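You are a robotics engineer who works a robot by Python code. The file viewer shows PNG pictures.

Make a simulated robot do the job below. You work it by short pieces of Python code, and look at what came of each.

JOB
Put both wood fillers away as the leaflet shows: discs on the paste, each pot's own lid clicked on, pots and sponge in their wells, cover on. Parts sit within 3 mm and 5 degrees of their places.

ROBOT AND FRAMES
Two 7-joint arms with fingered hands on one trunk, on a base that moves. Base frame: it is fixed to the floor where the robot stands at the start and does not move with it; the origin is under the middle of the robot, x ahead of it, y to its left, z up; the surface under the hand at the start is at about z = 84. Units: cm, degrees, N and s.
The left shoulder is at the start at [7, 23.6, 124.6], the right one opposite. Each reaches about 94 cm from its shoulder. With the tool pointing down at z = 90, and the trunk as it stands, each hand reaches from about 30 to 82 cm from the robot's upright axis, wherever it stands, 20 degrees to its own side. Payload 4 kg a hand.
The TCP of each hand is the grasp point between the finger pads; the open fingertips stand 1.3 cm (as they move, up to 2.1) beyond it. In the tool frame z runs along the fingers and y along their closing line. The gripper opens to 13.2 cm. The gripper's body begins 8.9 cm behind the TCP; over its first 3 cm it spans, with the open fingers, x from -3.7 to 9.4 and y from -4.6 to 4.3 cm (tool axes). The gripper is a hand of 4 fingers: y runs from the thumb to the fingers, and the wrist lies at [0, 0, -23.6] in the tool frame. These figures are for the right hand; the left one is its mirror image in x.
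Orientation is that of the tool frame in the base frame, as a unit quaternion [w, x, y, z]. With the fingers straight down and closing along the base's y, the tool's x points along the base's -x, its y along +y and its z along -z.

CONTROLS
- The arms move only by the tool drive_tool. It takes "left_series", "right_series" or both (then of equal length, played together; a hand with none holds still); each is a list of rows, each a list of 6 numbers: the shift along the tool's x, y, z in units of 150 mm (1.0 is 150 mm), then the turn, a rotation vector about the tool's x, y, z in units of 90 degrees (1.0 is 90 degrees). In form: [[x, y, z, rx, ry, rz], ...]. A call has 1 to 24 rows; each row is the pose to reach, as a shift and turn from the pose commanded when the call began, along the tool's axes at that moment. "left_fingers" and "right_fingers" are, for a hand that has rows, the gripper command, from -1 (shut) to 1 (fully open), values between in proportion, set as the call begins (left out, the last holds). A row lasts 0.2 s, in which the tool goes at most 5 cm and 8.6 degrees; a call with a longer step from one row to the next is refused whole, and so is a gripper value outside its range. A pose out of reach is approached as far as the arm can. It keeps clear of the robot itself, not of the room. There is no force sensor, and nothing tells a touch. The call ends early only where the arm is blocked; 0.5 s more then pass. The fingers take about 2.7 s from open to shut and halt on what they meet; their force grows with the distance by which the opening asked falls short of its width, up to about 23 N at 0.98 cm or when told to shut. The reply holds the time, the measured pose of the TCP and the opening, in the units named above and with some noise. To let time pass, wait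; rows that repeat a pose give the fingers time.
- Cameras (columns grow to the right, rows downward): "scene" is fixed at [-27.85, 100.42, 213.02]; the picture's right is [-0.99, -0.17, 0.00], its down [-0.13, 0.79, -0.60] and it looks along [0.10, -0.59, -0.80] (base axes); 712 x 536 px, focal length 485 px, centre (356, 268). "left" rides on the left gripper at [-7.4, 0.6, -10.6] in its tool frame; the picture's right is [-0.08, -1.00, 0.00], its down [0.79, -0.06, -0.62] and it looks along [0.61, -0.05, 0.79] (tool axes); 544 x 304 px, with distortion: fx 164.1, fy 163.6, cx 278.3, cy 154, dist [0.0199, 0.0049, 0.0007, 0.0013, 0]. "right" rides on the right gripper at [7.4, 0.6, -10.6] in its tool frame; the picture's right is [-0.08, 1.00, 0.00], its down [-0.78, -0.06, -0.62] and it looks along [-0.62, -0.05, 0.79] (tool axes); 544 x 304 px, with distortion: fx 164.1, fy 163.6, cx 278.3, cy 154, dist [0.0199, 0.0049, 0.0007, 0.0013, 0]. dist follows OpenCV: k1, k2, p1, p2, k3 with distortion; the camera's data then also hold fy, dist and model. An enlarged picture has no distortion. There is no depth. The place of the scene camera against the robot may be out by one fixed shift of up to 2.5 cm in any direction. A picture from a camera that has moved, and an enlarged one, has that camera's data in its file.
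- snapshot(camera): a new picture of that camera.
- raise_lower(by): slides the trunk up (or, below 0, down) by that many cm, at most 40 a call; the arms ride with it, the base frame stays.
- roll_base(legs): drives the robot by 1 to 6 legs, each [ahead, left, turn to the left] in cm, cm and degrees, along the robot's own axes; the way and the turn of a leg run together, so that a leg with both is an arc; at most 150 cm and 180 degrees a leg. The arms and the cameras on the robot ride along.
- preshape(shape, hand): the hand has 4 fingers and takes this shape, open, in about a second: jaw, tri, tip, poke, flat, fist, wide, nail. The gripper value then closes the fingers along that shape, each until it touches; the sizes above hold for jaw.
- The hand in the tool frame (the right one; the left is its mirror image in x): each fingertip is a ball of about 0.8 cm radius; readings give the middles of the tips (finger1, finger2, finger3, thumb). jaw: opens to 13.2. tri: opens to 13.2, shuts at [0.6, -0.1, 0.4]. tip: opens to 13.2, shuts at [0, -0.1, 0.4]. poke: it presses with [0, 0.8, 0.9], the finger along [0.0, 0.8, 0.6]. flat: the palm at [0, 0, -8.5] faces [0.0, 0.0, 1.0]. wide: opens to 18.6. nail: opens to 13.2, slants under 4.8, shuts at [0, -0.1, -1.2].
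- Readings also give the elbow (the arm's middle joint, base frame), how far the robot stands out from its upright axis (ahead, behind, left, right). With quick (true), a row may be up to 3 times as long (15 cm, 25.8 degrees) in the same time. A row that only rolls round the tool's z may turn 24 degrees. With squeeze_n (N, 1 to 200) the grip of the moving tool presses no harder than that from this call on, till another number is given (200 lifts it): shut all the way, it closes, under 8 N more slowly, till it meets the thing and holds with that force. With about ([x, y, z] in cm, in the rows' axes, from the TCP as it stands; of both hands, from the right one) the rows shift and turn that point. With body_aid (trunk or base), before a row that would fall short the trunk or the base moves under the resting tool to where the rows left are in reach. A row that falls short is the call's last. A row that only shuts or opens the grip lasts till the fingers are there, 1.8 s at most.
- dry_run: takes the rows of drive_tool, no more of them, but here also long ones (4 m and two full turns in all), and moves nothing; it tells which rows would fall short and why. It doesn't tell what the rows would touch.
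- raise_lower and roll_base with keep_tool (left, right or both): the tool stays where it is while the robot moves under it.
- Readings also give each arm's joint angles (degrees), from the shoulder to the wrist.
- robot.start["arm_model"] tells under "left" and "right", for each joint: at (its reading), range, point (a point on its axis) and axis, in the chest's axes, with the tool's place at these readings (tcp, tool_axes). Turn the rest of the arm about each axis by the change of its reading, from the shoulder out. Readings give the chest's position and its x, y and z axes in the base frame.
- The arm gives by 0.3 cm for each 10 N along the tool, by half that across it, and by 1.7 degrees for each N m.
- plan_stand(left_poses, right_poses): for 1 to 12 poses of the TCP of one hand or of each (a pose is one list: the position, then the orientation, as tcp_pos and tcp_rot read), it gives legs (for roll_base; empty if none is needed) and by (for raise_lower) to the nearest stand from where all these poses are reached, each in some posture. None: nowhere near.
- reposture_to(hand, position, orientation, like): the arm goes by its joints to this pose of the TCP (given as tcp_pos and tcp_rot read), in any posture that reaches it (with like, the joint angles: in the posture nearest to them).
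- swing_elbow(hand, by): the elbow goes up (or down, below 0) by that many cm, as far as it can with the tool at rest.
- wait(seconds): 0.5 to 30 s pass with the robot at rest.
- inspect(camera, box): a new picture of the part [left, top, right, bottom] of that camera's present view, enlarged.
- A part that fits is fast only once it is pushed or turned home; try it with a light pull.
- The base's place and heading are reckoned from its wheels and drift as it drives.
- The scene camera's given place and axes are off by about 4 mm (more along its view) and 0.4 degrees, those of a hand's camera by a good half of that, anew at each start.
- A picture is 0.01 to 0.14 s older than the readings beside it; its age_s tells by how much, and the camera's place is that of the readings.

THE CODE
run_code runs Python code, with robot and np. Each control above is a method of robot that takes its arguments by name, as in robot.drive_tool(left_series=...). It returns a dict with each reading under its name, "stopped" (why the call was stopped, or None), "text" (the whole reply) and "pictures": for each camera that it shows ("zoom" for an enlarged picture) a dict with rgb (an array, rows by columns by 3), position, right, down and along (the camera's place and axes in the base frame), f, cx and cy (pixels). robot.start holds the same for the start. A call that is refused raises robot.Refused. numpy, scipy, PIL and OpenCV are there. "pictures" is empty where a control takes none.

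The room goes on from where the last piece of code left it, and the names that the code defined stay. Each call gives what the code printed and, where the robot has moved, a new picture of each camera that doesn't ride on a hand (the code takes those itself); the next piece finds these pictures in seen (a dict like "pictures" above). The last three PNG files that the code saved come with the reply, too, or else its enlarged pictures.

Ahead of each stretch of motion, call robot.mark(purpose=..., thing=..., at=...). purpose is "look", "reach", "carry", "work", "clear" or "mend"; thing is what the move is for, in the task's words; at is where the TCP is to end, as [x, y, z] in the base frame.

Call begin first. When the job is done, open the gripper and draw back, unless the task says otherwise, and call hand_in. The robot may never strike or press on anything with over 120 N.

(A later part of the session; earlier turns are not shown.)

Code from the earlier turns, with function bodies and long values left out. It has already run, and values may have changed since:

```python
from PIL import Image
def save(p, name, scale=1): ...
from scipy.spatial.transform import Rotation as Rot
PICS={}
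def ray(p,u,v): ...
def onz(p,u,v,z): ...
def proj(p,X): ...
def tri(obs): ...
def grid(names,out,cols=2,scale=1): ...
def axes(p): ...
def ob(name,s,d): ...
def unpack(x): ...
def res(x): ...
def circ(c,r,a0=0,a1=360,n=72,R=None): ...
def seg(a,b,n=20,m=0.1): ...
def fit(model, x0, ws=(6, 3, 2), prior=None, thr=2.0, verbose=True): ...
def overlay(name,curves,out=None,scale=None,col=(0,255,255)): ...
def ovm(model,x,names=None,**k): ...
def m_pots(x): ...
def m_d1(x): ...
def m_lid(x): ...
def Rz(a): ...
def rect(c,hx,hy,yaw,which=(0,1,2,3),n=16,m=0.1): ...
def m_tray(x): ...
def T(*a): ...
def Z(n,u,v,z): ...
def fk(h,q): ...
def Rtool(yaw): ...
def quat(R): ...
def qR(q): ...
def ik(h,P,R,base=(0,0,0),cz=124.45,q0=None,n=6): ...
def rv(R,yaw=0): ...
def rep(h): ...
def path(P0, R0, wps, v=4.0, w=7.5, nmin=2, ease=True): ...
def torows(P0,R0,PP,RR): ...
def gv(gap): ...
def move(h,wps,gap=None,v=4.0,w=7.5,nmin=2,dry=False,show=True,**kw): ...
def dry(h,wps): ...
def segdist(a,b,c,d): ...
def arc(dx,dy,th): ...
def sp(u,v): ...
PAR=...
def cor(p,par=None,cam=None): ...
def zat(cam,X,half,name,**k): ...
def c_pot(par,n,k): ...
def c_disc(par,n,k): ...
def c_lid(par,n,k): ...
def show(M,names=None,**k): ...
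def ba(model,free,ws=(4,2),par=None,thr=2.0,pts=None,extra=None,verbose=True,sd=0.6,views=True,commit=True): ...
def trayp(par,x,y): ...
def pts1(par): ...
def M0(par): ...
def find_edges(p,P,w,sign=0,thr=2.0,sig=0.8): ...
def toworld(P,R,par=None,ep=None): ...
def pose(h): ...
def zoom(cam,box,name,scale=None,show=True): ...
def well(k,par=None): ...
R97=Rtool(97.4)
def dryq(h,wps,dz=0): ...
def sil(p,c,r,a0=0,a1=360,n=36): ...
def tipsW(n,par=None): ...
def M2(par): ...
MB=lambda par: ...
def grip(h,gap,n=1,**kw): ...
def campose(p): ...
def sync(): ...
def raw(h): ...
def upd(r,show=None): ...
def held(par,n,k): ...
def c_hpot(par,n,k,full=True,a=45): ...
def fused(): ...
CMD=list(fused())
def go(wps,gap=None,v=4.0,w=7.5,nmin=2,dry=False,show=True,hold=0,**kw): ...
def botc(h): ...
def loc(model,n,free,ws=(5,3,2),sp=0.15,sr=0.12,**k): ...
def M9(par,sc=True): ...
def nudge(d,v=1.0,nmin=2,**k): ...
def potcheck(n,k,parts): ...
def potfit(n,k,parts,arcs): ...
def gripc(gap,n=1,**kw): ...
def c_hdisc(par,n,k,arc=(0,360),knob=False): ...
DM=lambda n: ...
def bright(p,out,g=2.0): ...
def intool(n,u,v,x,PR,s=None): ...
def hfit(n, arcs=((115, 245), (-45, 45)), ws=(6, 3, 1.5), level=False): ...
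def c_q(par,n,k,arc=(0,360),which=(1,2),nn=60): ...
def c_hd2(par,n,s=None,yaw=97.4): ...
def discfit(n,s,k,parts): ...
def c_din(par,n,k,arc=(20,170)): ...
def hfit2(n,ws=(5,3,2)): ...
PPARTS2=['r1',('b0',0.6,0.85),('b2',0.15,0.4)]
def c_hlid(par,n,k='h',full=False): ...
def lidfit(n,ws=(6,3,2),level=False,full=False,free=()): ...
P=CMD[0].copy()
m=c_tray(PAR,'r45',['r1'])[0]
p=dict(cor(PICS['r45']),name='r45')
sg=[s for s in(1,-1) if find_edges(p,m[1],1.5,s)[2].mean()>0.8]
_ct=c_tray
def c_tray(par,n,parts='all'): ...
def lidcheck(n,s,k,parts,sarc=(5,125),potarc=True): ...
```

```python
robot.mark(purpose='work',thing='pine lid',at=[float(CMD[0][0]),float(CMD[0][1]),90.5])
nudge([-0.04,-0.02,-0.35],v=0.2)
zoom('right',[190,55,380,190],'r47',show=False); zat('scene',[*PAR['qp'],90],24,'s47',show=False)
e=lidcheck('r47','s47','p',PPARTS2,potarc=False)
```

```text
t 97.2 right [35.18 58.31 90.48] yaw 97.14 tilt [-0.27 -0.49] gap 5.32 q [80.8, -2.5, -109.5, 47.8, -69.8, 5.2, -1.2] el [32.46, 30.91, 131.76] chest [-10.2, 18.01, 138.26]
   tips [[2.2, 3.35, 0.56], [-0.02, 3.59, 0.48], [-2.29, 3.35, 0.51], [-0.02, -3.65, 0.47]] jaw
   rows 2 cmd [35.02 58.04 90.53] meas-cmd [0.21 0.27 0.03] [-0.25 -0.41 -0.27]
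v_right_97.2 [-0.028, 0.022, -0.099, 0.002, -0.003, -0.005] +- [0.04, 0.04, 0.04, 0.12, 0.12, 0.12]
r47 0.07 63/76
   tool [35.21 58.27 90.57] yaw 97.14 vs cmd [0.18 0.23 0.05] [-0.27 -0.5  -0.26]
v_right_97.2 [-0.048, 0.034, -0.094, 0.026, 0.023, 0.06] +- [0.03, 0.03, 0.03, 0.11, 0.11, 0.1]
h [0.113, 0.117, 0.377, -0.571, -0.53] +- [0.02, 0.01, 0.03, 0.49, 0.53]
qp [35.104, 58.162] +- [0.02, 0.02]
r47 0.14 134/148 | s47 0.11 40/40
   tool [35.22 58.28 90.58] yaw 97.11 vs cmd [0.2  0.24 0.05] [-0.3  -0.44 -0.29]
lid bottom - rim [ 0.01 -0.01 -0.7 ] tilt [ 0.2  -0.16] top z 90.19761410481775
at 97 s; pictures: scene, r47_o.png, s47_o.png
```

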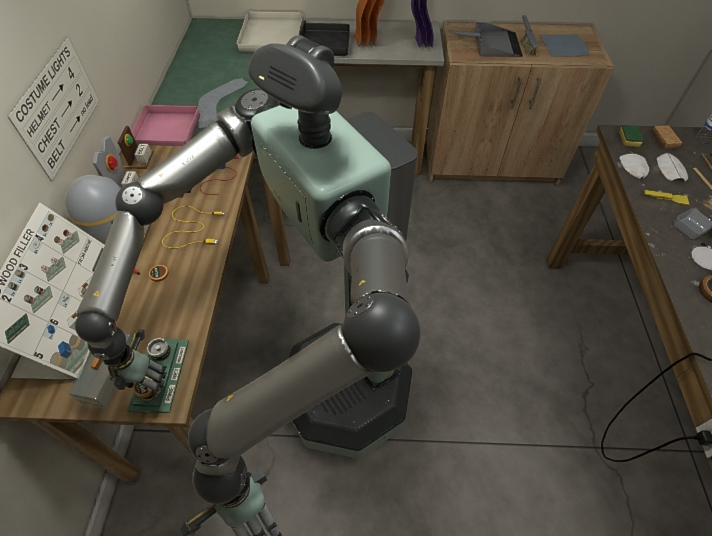

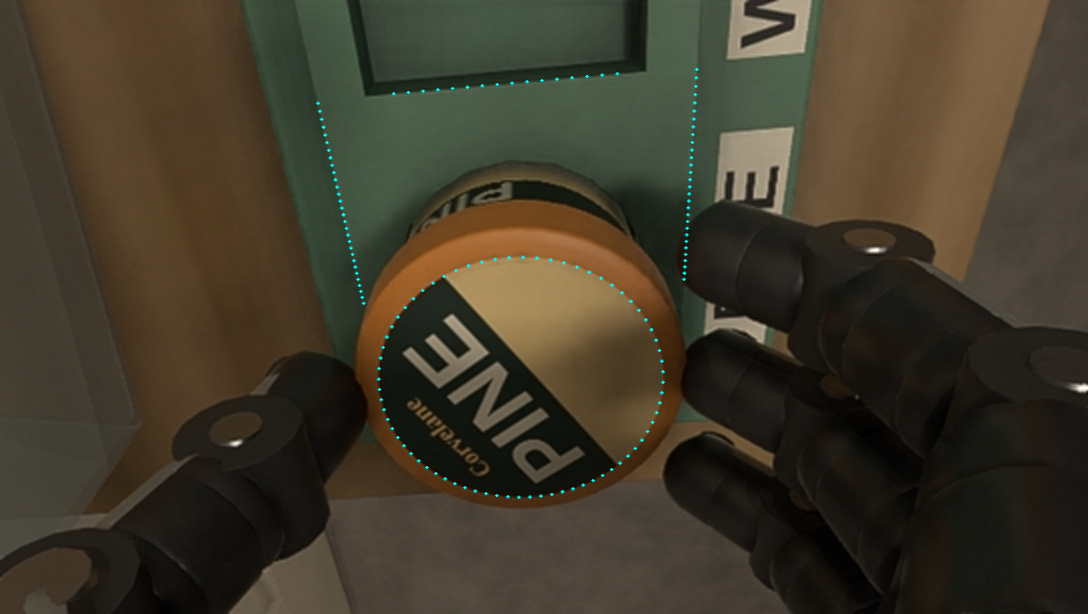

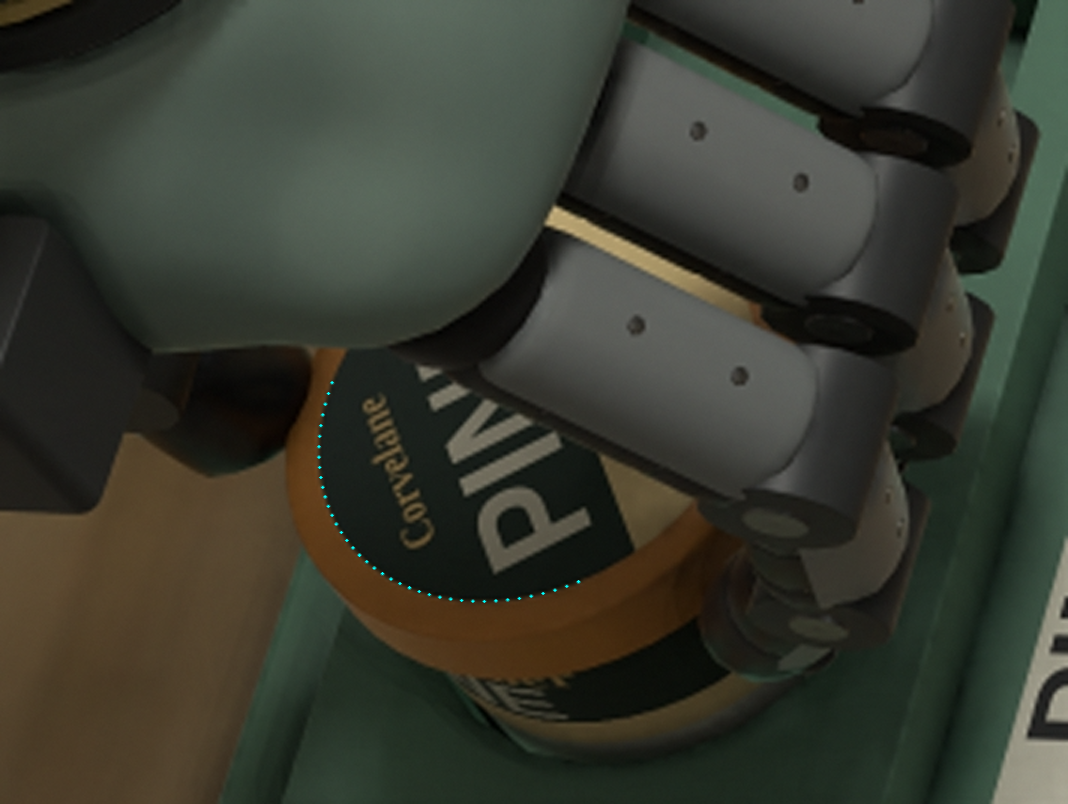

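```python
gripc(6.6,squeeze_n=200)
P=CMD[0].copy()
nudge([0,0,1.9],v=1.0)
gripc(0)
zoom('right',[190,55,380,190],'r48',show=False); zat('scene',[*PAR['qp'],90],24,'s48',show=False)
def c_top(par,n,k,arc=(0,360),nn=60):
    a=par['t'+k]; return [(n,circ(a[:3],par['ldim'][1],*arc,nn,R=Rot.from_rotvec(np.radians([a[3],a[4],0])).as_matrix()),0)]
def topcheck(n,s,k,parts,arc=(200,355),sarc=(5,150)):
    PAR['v_'+PICS[n]['view']]=np.zeros(6)
    loc(lambda par:c_tray(par,n,parts),n,[],ws=(6,3),verbose_=None) if False else loc(lambda par:c_tray(par,n,parts),n,[],ws=(6,3))
    Mx=lambda par:c_top(par,n,k,arc,40)+c_tray(par,n,parts)+(c_top(par,s,k,sarc,40) if s else [])
    loc(Mx,n,['t'+k],ws=(5,3,2)); show(Mx(PAR))
PAR['tp']=np.array([*PAR['qp'],90.2,0,0])
topcheck('r48','s48','p',PPARTS2)
```

```text
t 98.4 right [35.15 58.32 90.57] yaw 97.18 tilt [-0.27 -0.35] gap 6.55 q [80.7, -2.5, -109.5, 47.8, -69.7, 5.2, -1.2] el [32.46, 30.91, 131.76] chest [-10.19, 18.03, 138.25]
   tips [[2.25, 3.93, 0.52], [-0.07, 4.09, 0.48], [-2.36, 4.01, 0.49], [-0.01, -4.3, 0.36]] jaw
t 99.2 right [35.12 58.22 92.23] yaw 97.22 tilt [-0.3  -0.37] gap 6.59 q [82.5, -1.3, -108.1, 50.8, -71.4, 4.8, 0.0] el [33.08, 30.71, 132.76] chest [-10.2, 18.01, 138.25]
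   tips [[2.25, 3.93, 0.52], [-0.07, 4.09, 0.48], [-2.23, 4.08, 0.46], [-0.01, -4.3, 0.36]] jaw
   rows 2 cmd [35.02 58.04 92.43] meas-cmd [ 0.09  0.2  -0.18] [-0.27 -0.33 -0.21]
t 102.1 right [35.13 58.22 92.2 ] yaw 97.26 tilt [-0.36 -0.35] gap 0.0 q [82.4, -1.4, -108.1, 50.7, -71.4, 4.9, 0.0] el [33.36, 30.88, 132.59] chest [-10.19, 18.03, 138.25]
   tips [[2.33, 0.26, 0.29], [-0.06, 0.67, 0.63], [-2.34, 0.1, 0.31], [0.04, -0.5, 0.32]] jaw
v_right_102.1 [-0.003, 0.092, -0.078, -0.01, -0.01, 0.012] +- [0.04, 0.04, 0.04, 0.12, 0.12, 0.12]
r48 0.11 68/76
   tool [35.13 58.25 92.32] yaw 97.24 vs cmd [ 0.11  0.21 -0.11] [-0.35 -0.35 -0.16]
v_right_102.1 [-0.003, 0.092, -0.08, -0.012, -0.012, 0.01] +- [0.04, 0.04, 0.04, 0.12, 0.11, 0.11]
tp [35.082, 58.16, 90.215, -0.017, 0.253] +- [0.02, 0.01, 0.03, 1.16, 0.52]
r48 0.12 95/116 | s48 0.13 33/40
   tool [35.13 58.25 92.32] yaw 97.24 vs cmd [ 0.11  0.21 -0.1 ] [-0.35 -0.35 -0.16]
at 102 s; pictures: scene, r48_o.png, s48_o.png
```

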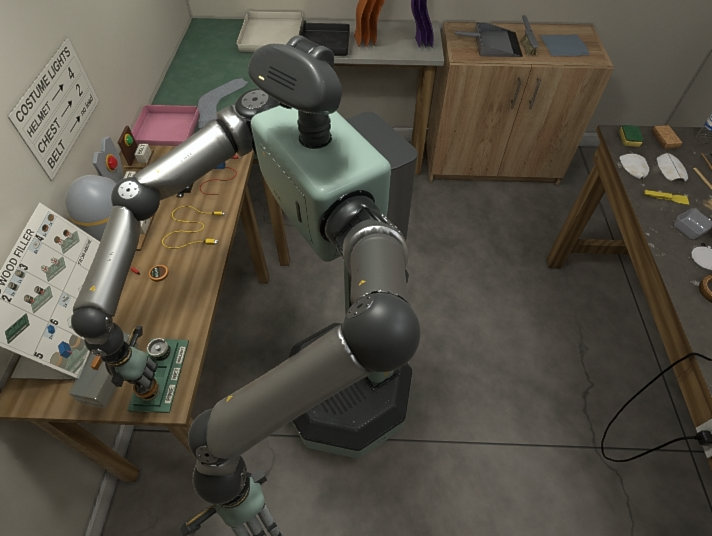

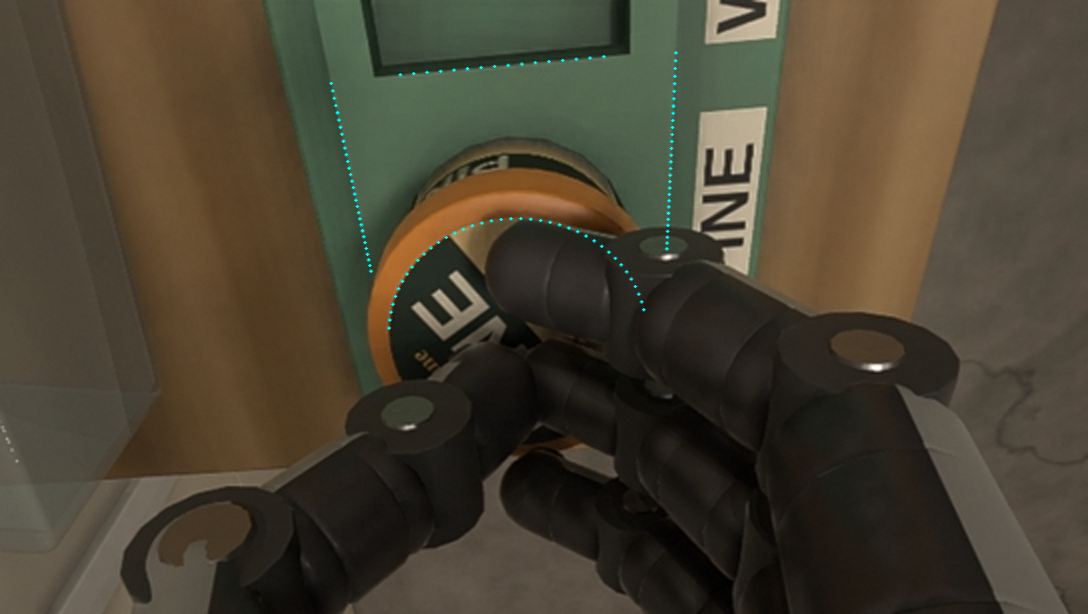

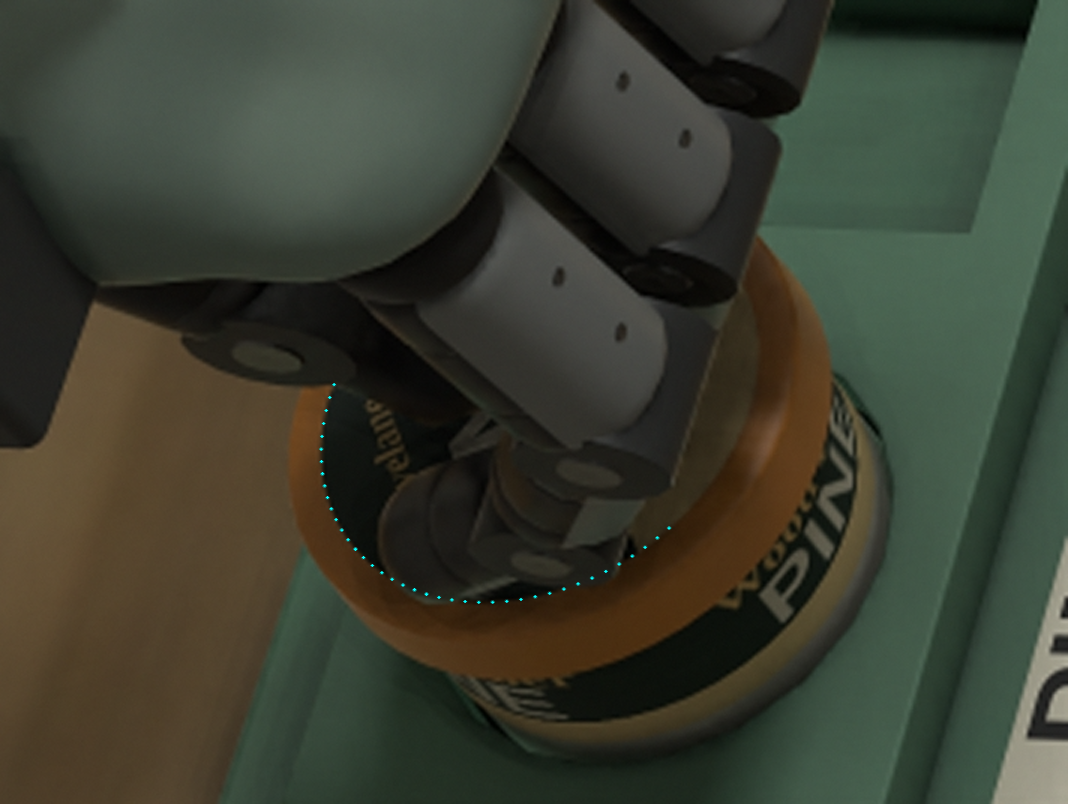

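```python
Z0=CMD[0][2]
nudge([0,0,-1.5],v=0.4)
zoom('right',[190,55,380,190],'r49',show=False); zat('scene',[*PAR['qp'],90],24,'s49',show=False)
topcheck('r49','s49','p',PPARTS2,arc=(290,355),sarc=(115,190))
```

```text
t 103.8 right [34.98 58.25 91.53] yaw 97.16 tilt [-0.14 -0.2 ] gap 0.0 q [81.6, -2.0, -108.7, 48.6, -70.6, 5.3, -1.1] el [33.09, 30.79, 132.16] chest [-10.42, 17.87, 138.11]
   tips [[2.31, -0.51, -0.05], [0.03, 0.97, 0.6], [-2.41, -0.66, 0.0], [-0.04, -0.05, 0.06]] jaw
   rows 6 cmd [35.02 58.04 90.93] meas-cmd [0.07 0.21 0.66] [-0.09 -0.24 -0.25]
v_right_103.8 [-0.198, 0.051, -0.051, -0.007, -0.041, -0.01] +- [0.04, 0.04, 0.04, 0.12, 0.12, 0.12]
r49 0.06 70/76
   tool [35.19 58.27 91.6 ] yaw 97.14 vs cmd [0.17 0.23 0.68] [-0.13 -0.24 -0.26]
v_right_103.8 [-0.198, 0.051, -0.052, -0.007, -0.039, -0.01] +- [0.04, 0.04, 0.04, 0.12, 0.12, 0.12]
tp [35.131, 58.231, 90.058, 1.984, 0.146] +- [0.06, 0.21, 0.15, 9.69, 1.36]
r49 0.05 105/116 | s49 0.11 34/40
   tool [35.19 58.27 91.6 ] yaw 97.14 vs cmd [0.17 0.23 0.68] [-0.13 -0.24 -0.26]
at 105 s; pictures: scene, r49_o.png, s49_o.png
```

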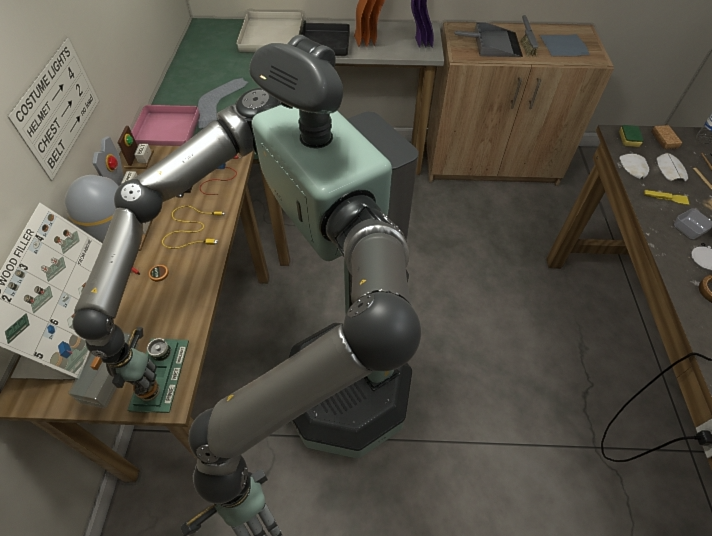

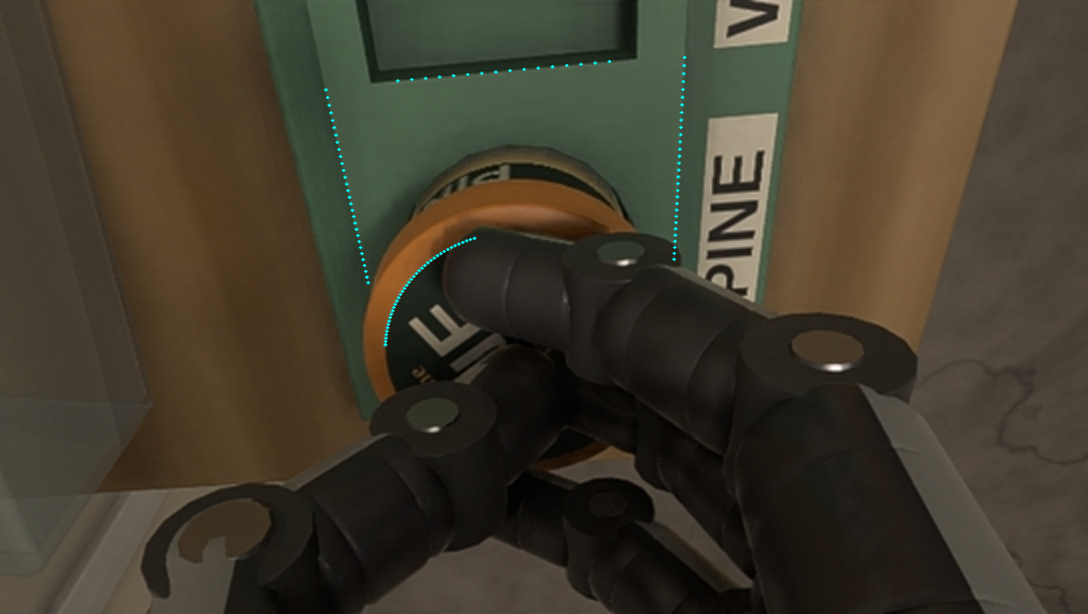

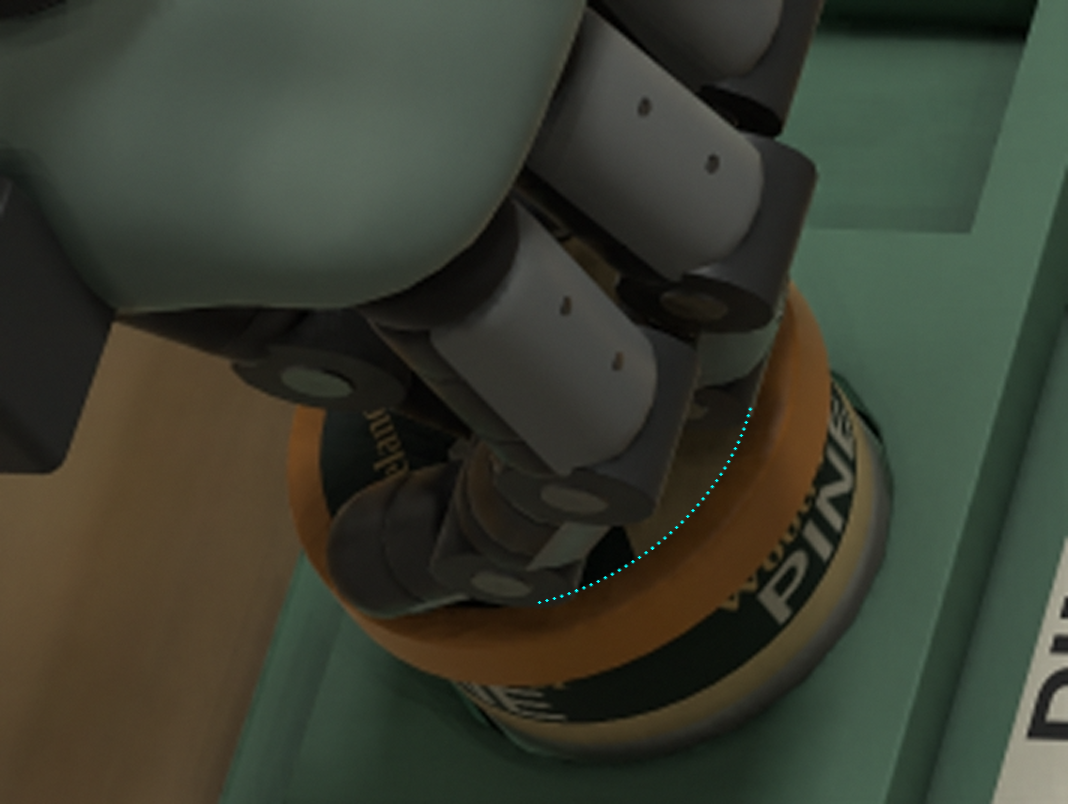

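```python
def topz(n,s,k,arc=(290,355),sarc=(120,185)):
    Mx=lambda par:(c_top(par,n,k,arc,40) if n else [])+c_top(par,s,k,sarc,40)
    PAR['t'+k][3:]=0
    return ba(Mx,['t'+k],ws=(5,3,2),views=False,extra=lambda par:par['t'+k][3:]/0.05)
topz('r48','s48','p',sarc=(150,200)); topz('r49','s49','p')
A=PICS['s48']['rgb'].astype(float);B=PICS['s49']['rgb'].astype(float)
Image.fromarray(np.clip(np.hstack([A[330:520,200:600],B[330:520,200:600]])*1.8,0,255).astype(np.uint8)).resize((1600,380),Image.LANCZOS).save('a.png')
```

```text
tp [35.08, 58.155, 90.215, 0.0, 0.001] +- [0.01, 0.01, 0.02, 0.05, 0.05]
r48 0.10 40/40 | s48 0.11 39/40
tp [35.118, 58.186, 90.088, 0.0, 0.0] +- [0.01, 0.01, 0.01, 0.05, 0.05]
r49 0.05 36/40 | s49 0.13 37/40
at 105 s; pictures: a.png
```

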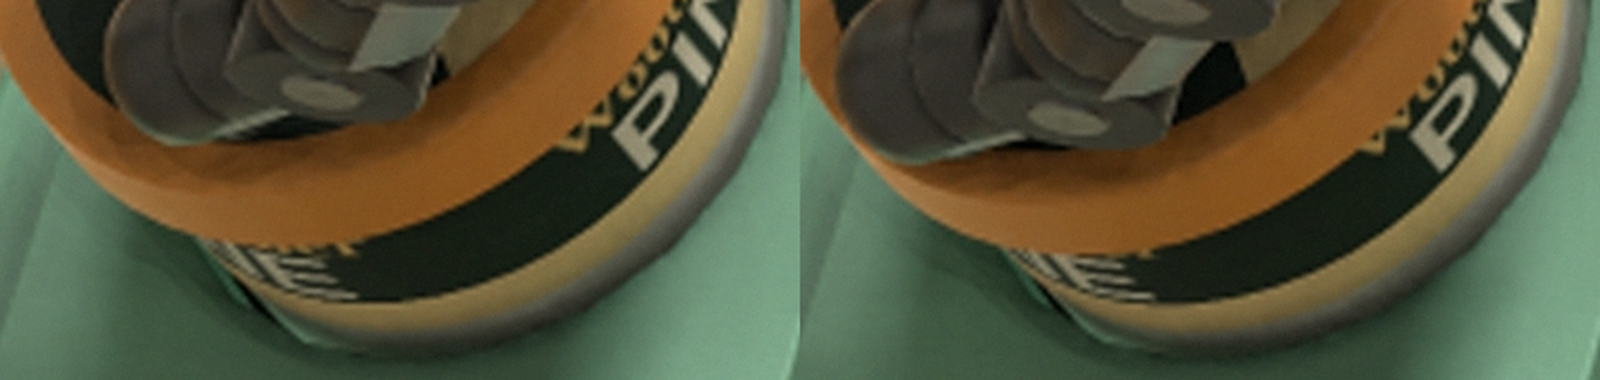

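```python
nudge([0,0,-0.6],v=0.25)
zoom('right',[190,55,380,190],'r50',show=False); zat('scene',[*PAR['qp'],90],24,'s50',show=False)
PAR['v_'+PICS['r50']['view']]=np.zeros(6); loc(lambda par:c_tray(par,'r50',PPARTS2),'r50',[],ws=(6,3))
topz('r50','s50','p',arc=(305,355)); show(c_top(PAR,'r50','p')+c_top(PAR,'s50','p'))
```

```text
t 108.6 right [35.03 58.28 91.39] yaw 97.17 tilt [-0.12 -0.12] gap 0.0 q [81.3, -2.5, -108.9, 47.5, -70.4, 5.7, -1.6] el [32.83, 31.04, 131.72] chest [-10.6, 17.68, 138.27]
   tips [[2.2, -0.62, 0.1], [-0.06, 0.97, 0.48], [-2.41, -0.66, 0.0], [-0.02, 0.05, -0.02]] jaw
   rows 4 cmd [35.02 58.04 90.33] meas-cmd [0.05 0.25 1.19] [-0.08 -0.14 -0.24]
v_right_108.6 [-0.135, 0.057, -0.064, -0.007, -0.029, -0.005] +- [0.04, 0.04, 0.04, 0.12, 0.12, 0.12]
r50 0.07 71/76
   tool [35.18 58.29 91.48] yaw 97.16 vs cmd [0.15 0.25 1.15] [-0.12 -0.15 -0.24]
tp [35.12, 58.196, 90.074, 0.0, -0.0] +- [0.01, 0.01, 0.01, 0.05, 0.05]
r50 0.07 37/40 | s50 0.10 36/40
at 109 s; pictures: scene, r50_o.png, s50_o.png
```

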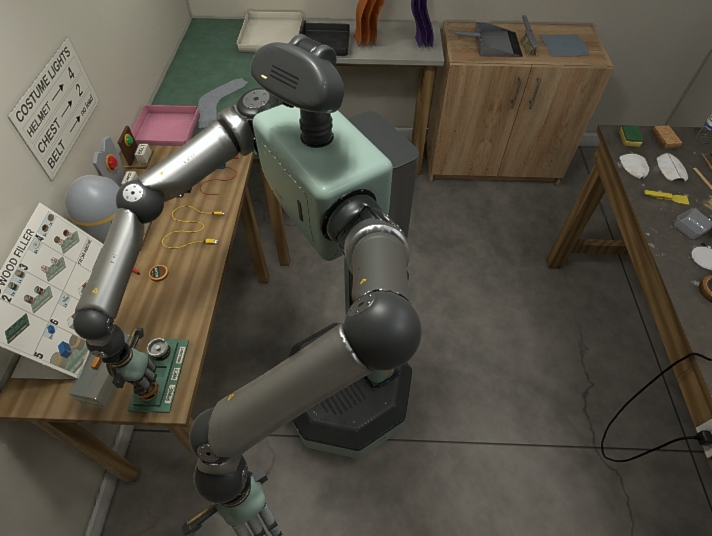

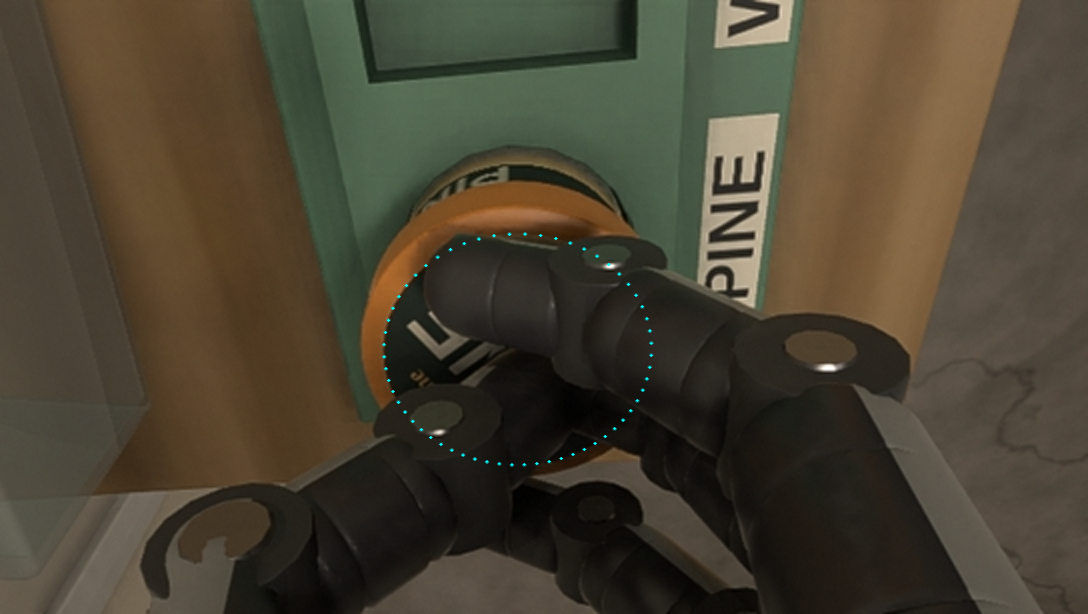

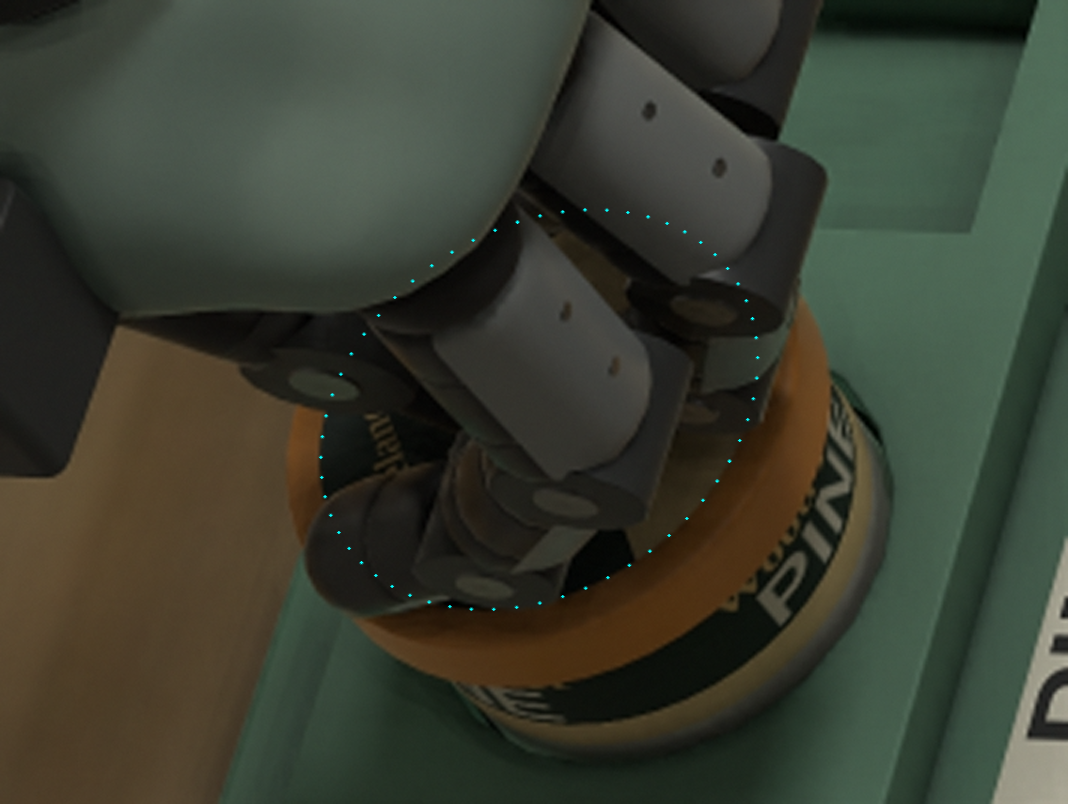

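```python
nudge([0,0,Z0-CMD[0][2]],v=0.8)
gripc(6.8)
zoom('right',[190,55,380,190],'r51',show=False); zat('scene',[*PAR['qp'],90],24,'s51',show=False)
topcheck('r51','s51','p',PPARTS2,arc=(0,360),sarc=(5,120))
```

```text
t 109.9 right [35.11 58.17 92.28] yaw 97.08 tilt [-0.35 -0.3 ] gap 0.0 q [82.4, -1.2, -107.8, 50.7, -71.6, 4.6, -0.2] el [33.19, 30.37, 132.58] chest [-10.28, 17.9, 138.19]
   tips [[2.27, -0.14, 0.22], [-0.03, 1.04, 0.79], [-2.32, -0.23, 0.17], [0.04, -0.02, 0.13]] jaw
   rows 4 cmd [35.02 58.04 92.43] meas-cmd [ 0.16  0.13 -0.06] [-0.36 -0.34 -0.3 ]
t 111.5 right [35.08 58.15 92.31] yaw 97.09 tilt [-0.33 -0.3 ] gap 6.65 q [82.4, -1.2, -107.8, 50.8, -71.6, 4.6, -0.2] el [33.19, 30.37, 132.58] chest [-10.26, 17.91, 138.19]
   tips [[2.36, 4.26, 0.43], [-0.1, 4.23, 0.63], [-2.29, 4.07, 0.43], [0.04, -4.29, 0.36]] jaw
v_right_111.5 [-0.11, 0.093, -0.047, -0.012, -0.029, -0.001] +- [0.04, 0.04, 0.04, 0.12, 0.12, 0.12]
r51 0.08 65/76
   tool [35.19 58.2  92.4 ] yaw 97.07 vs cmd [ 0.17  0.16 -0.03] [-0.32 -0.32 -0.33]
v_right_111.5 [-0.113, 0.096, -0.039, -0.0, -0.026, 0.01] +- [0.04, 0.04, 0.04, 0.11, 0.11, 0.11]
tp [35.13, 58.191, 90.089, 0.212, -0.038] +- [0.01, 0.01, 0.03, 0.84, 0.65]
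r51 0.09 105/116 | s51 0.14 40/40
   tool [35.19 58.21 92.4 ] yaw 97.06 vs cmd [ 0.17  0.17 -0.03] [-0.33 -0.31 -0.34]
at 112 s; pictures: scene, r51_o.png, s51_o.png
```

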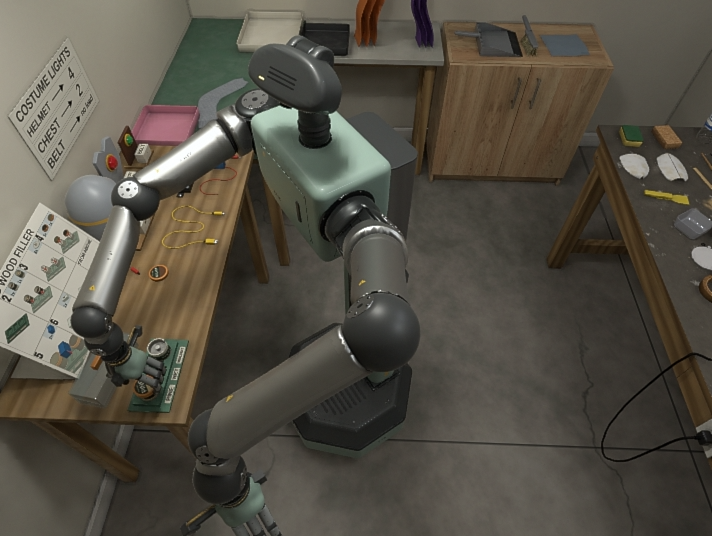

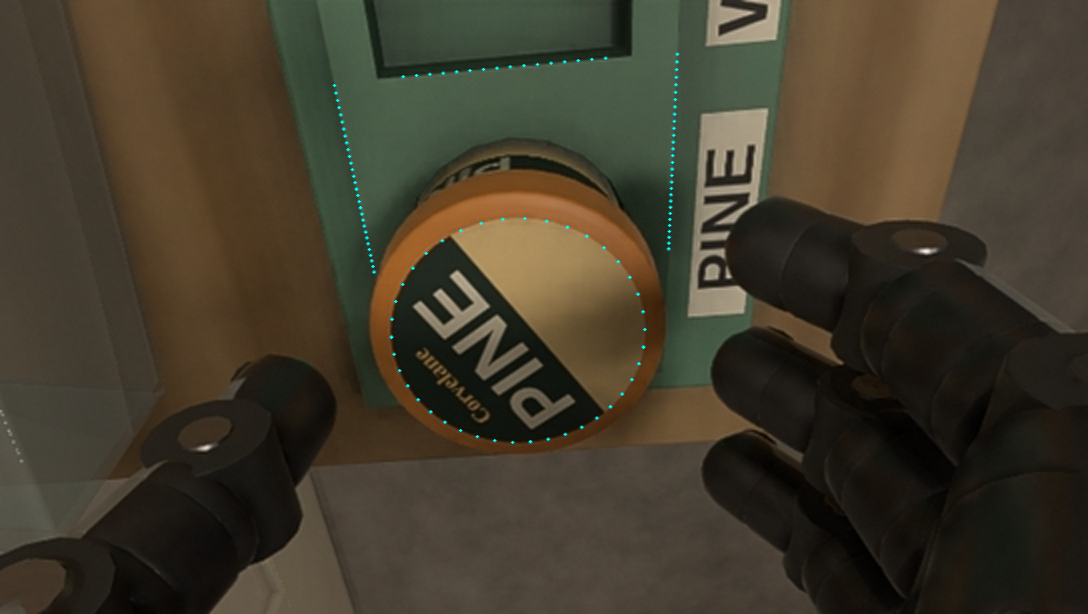

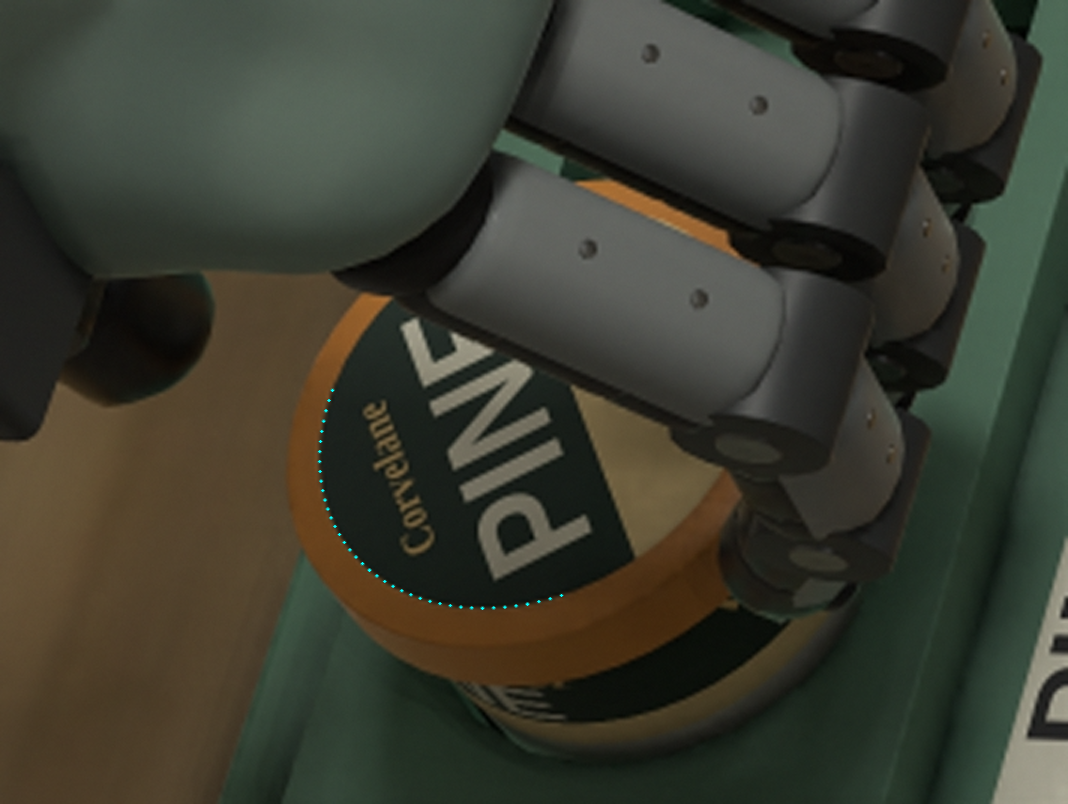

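```python
nudge([0.07,0.12,-2.35],v=0.9)
gripc(5.35,squeeze_n=5)
zat('scene',[*PAR['qp'],90],24,'s52',show=False)
nudge([0,0,0.55],v=0.25)
zoom('right',[190,55,380,190],'r53',show=False); zat('scene',[*PAR['qp'],90],24,'s53',show=False)
def side(a,b,out='a.png',g=1.7):
    A=PICS[a]['rgb'].astype(float);B=PICS[b]['rgb'].astype(float)
    Image.fromarray(np.clip(np.hstack([A[200:536,130:640],B[200:536,130:640]])*g,0,255).astype(np.uint8)).resize((1530,504),Image.LANCZOS).save(out)
side('s52','s53')
PAR['h']=np.array([0.13,0.15,0,0,0]); lidfit('r53',ws=(8,5,3,2))
```

```text
t 112.6 right [35.42 58.45 89.99] yaw 97.21 tilt [-0.36 -0.32] gap 6.72 q [80.0, -3.2, -109.5, 45.8, -69.5, 5.2, -2.4] el [32.24, 31.05, 131.05] chest [-10.26, 17.92, 138.19]
   tips [[2.36, 4.26, 0.43], [-0.1, 4.23, 0.63], [-2.29, 4.07, 0.43], [0.04, -4.29, 0.36]] jaw
   rows 4 cmd [35.09 58.16 90.08] meas-cmd [ 0.28  0.22 -0.06] [-0.36 -0.36 -0.22]
t 113.9 right [35.43 58.44 89.99] yaw 97.18 tilt [-0.34 -0.34] gap 5.19 q [80.0, -3.1, -109.5, 45.9, -69.5, 5.2, -2.3] el [32.24, 31.05, 131.05] chest [-10.25, 17.92, 138.19]
   tips [[2.3, 3.2, 0.53], [0.07, 3.71, 0.54], [-2.32, 3.34, 0.51], [0.01, -3.6, 0.28]] jaw
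t 115.0 right [35.18 58.41 90.48] yaw 97.22 tilt [-0.25 -0.4 ] gap 5.31 q [80.5, -2.7, -109.0, 47.1, -70.0, 4.9, -1.7] el [32.44, 30.9, 131.67] chest [-10.25, 17.92, 138.19]
   tips [[2.27, 3.38, 0.55], [-0.02, 3.63, 0.65], [-2.31, 3.38, 0.6], [0.02, -3.75, 0.35]] jaw
   rows 4 cmd [35.09 58.16 90.63] meas-cmd [ 0.06  0.2  -0.09] [-0.29 -0.41 -0.21]
h [0.192, 0.213, -0.079, -0.572, -1.634] +- [0.03, 0.01, 0.05, 0.67, 0.67]
r53 0.04 72/72
at 115 s; pictures: scene, a.png, r53_o.png
```

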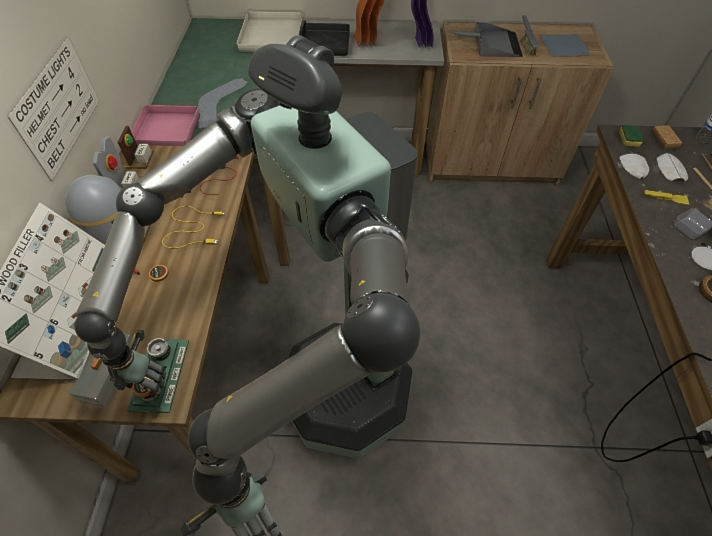

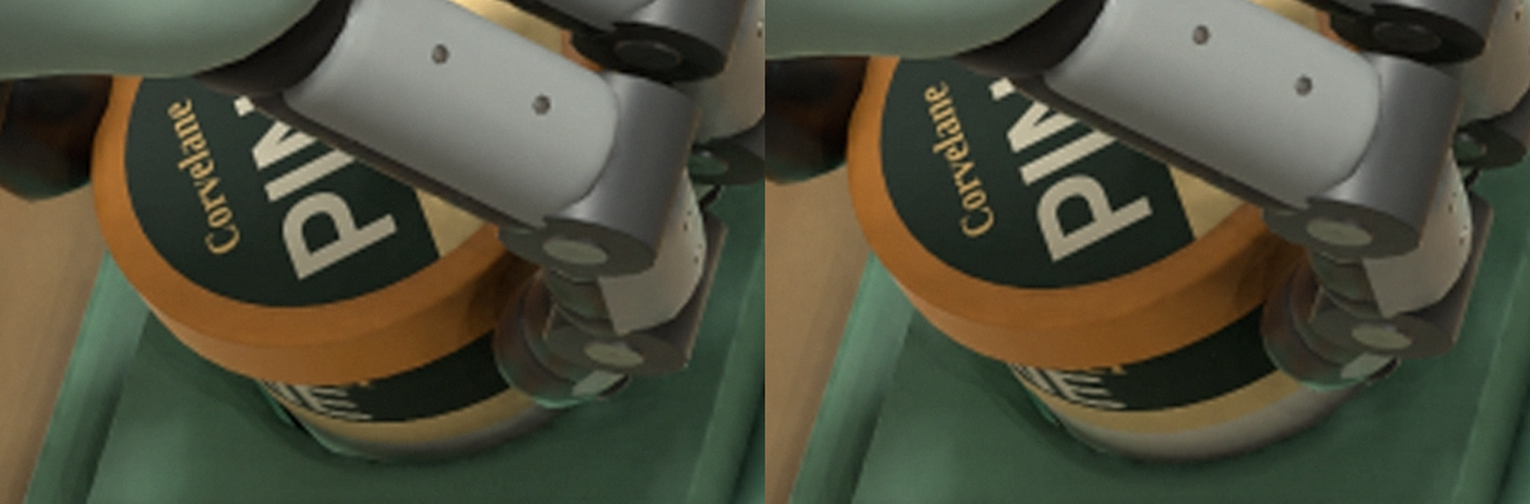

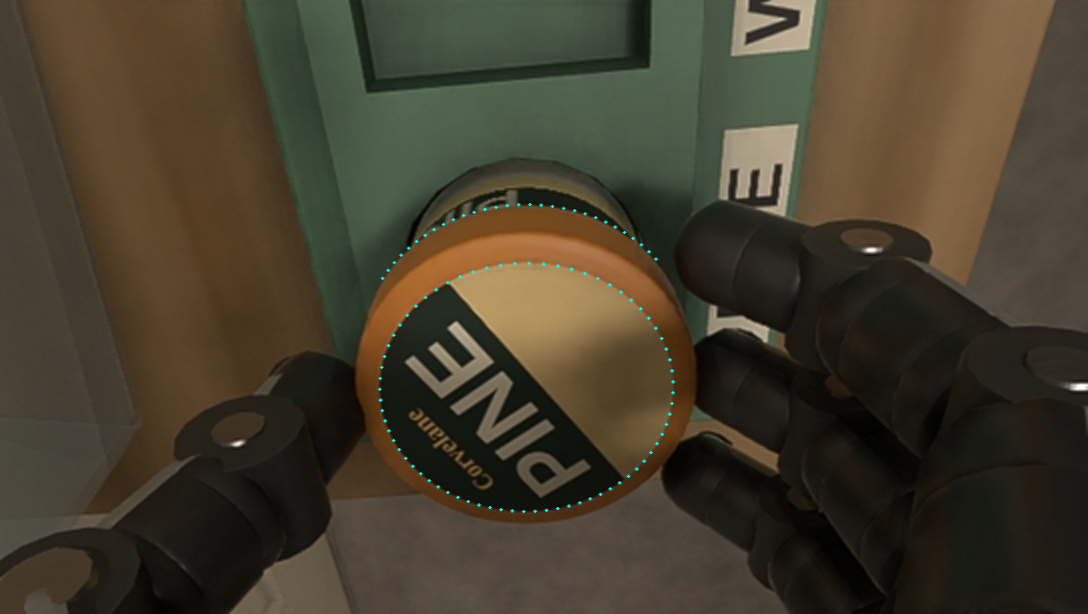

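```python
nudge([0,-0.02,-0.62],v=0.3)
robot.mark(purpose='clear',thing='pine lid',at=[float(CMD[0][0]),float(CMD[0][1]),93.5])
gripc(7.6,squeeze_n=8)
c=np.array([*PAR['lw'],88.0])-R97@np.array([0.13,0.19,0])-[-0.15,0.1,0]
robot.mark(purpose='reach',thing='walnut lid',at=[float(c[0]),float(c[1]),85.5])
wps=[(CMD[0]+[0.1,-0.4,3.2],R97),((39.5,44,94.2),R97),((47.8,24,91.5),R97),(c,R97)]
go(wps,v=3.8)
zoom('right',[190,50,380,185],'r54',show=False)
loc(lambda par:c_lid(par,'r54','lw'),'r54',[],ws=(9,5,2)); show(c_lid(PAR,'r54','lw'))
zat('scene',[*well('s')[:2],88.5],42,'s54',show=False)
ba(lambda par:c_q(par,'s54','w'),['qw'],ws=(3,2),views=False)
PAR['tp'][:]=[*PAR['qp'],90.09,0,0]
ba(lambda par:c_top(par,'s54','p'),['tp'],ws=(5,3,2),views=False,extra=lambda par:(par['tp'][2]-90.09)/0.01); show(c_q(PAR,'s54','w')+c_top(PAR,'s54','p'))
```

```text
t 116.2 right [35.14 58.37 89.91] yaw 97.11 tilt [-0.26 -0.43] gap 5.31 q [79.9, -2.9, -109.3, 46.4, -69.5, 4.8, -2.1] el [32.21, 31.22, 131.18] chest [-10.28, 17.89, 138.2]
   tips [[2.27, 3.38, 0.55], [-0.02, 3.57, 0.52], [-2.31, 3.38, 0.6], [0.02, -3.75, 0.35]] jaw
   rows 3 cmd [35.09 58.14 90.01] meas-cmd [ 0.15  0.17 -0.02] [-0.3  -0.43 -0.29]
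t 117.5 right [35.17 58.3  89.88] yaw 97.14 tilt [-0.38 -0.31] gap 7.58 q [79.9, -3.0, -109.3, 46.4, -69.5, 4.8, -2.1] el [32.21, 31.22, 131.18] chest [-10.26, 17.91, 138.19]
   tips [[2.36, 4.48, 0.51], [0.05, 4.6, 0.61], [-2.27, 4.54, 0.5], [0.04, -4.68, 0.4]] jaw
t 121.8 right [49.79 19.68 87.92] yaw 97.32 tilt [-0.28 -0.32] gap 7.59 q [83.3, 62.0, -116.1, 98.7, -58.7, -8.2, -18.9] el [43.92, -4.66, 134.6] chest [-10.24, 17.57, 138.07]
   tips [[2.36, 4.48, 0.51], [0.05, 4.6, 0.61], [-2.39, 4.67, 0.51], [0.04, -4.68, 0.4]] jaw
   rows 16 cmd [49.83 19.53 88.  ] meas-cmd [ 0.04  0.06 -0.04] [-0.31 -0.36 -0.14]
v_right_121.8 [-0.022, -0.15, -0.171, 0.023, -0.003, -0.001] +- [0.03, 0.03, 0.04, 0.12, 0.12, 0.12]
r54 0.05 72/72
   tool [49.83 19.45 87.96] yaw 97.32 vs cmd [-0.   -0.08 -0.04] [-0.31 -0.32 -0.08]
qw [36.563, 46.826] +- [0.01, 0.01]
s54 0.07 120/120
tp [35.105, 58.102, 90.09, -0.021, 0.054] +- [0.01, 0.01, 0.01, 0.6, 0.5]
s54 0.08 60/60
at 122 s; pictures: scene, r54_o.png, s54_o.png
```

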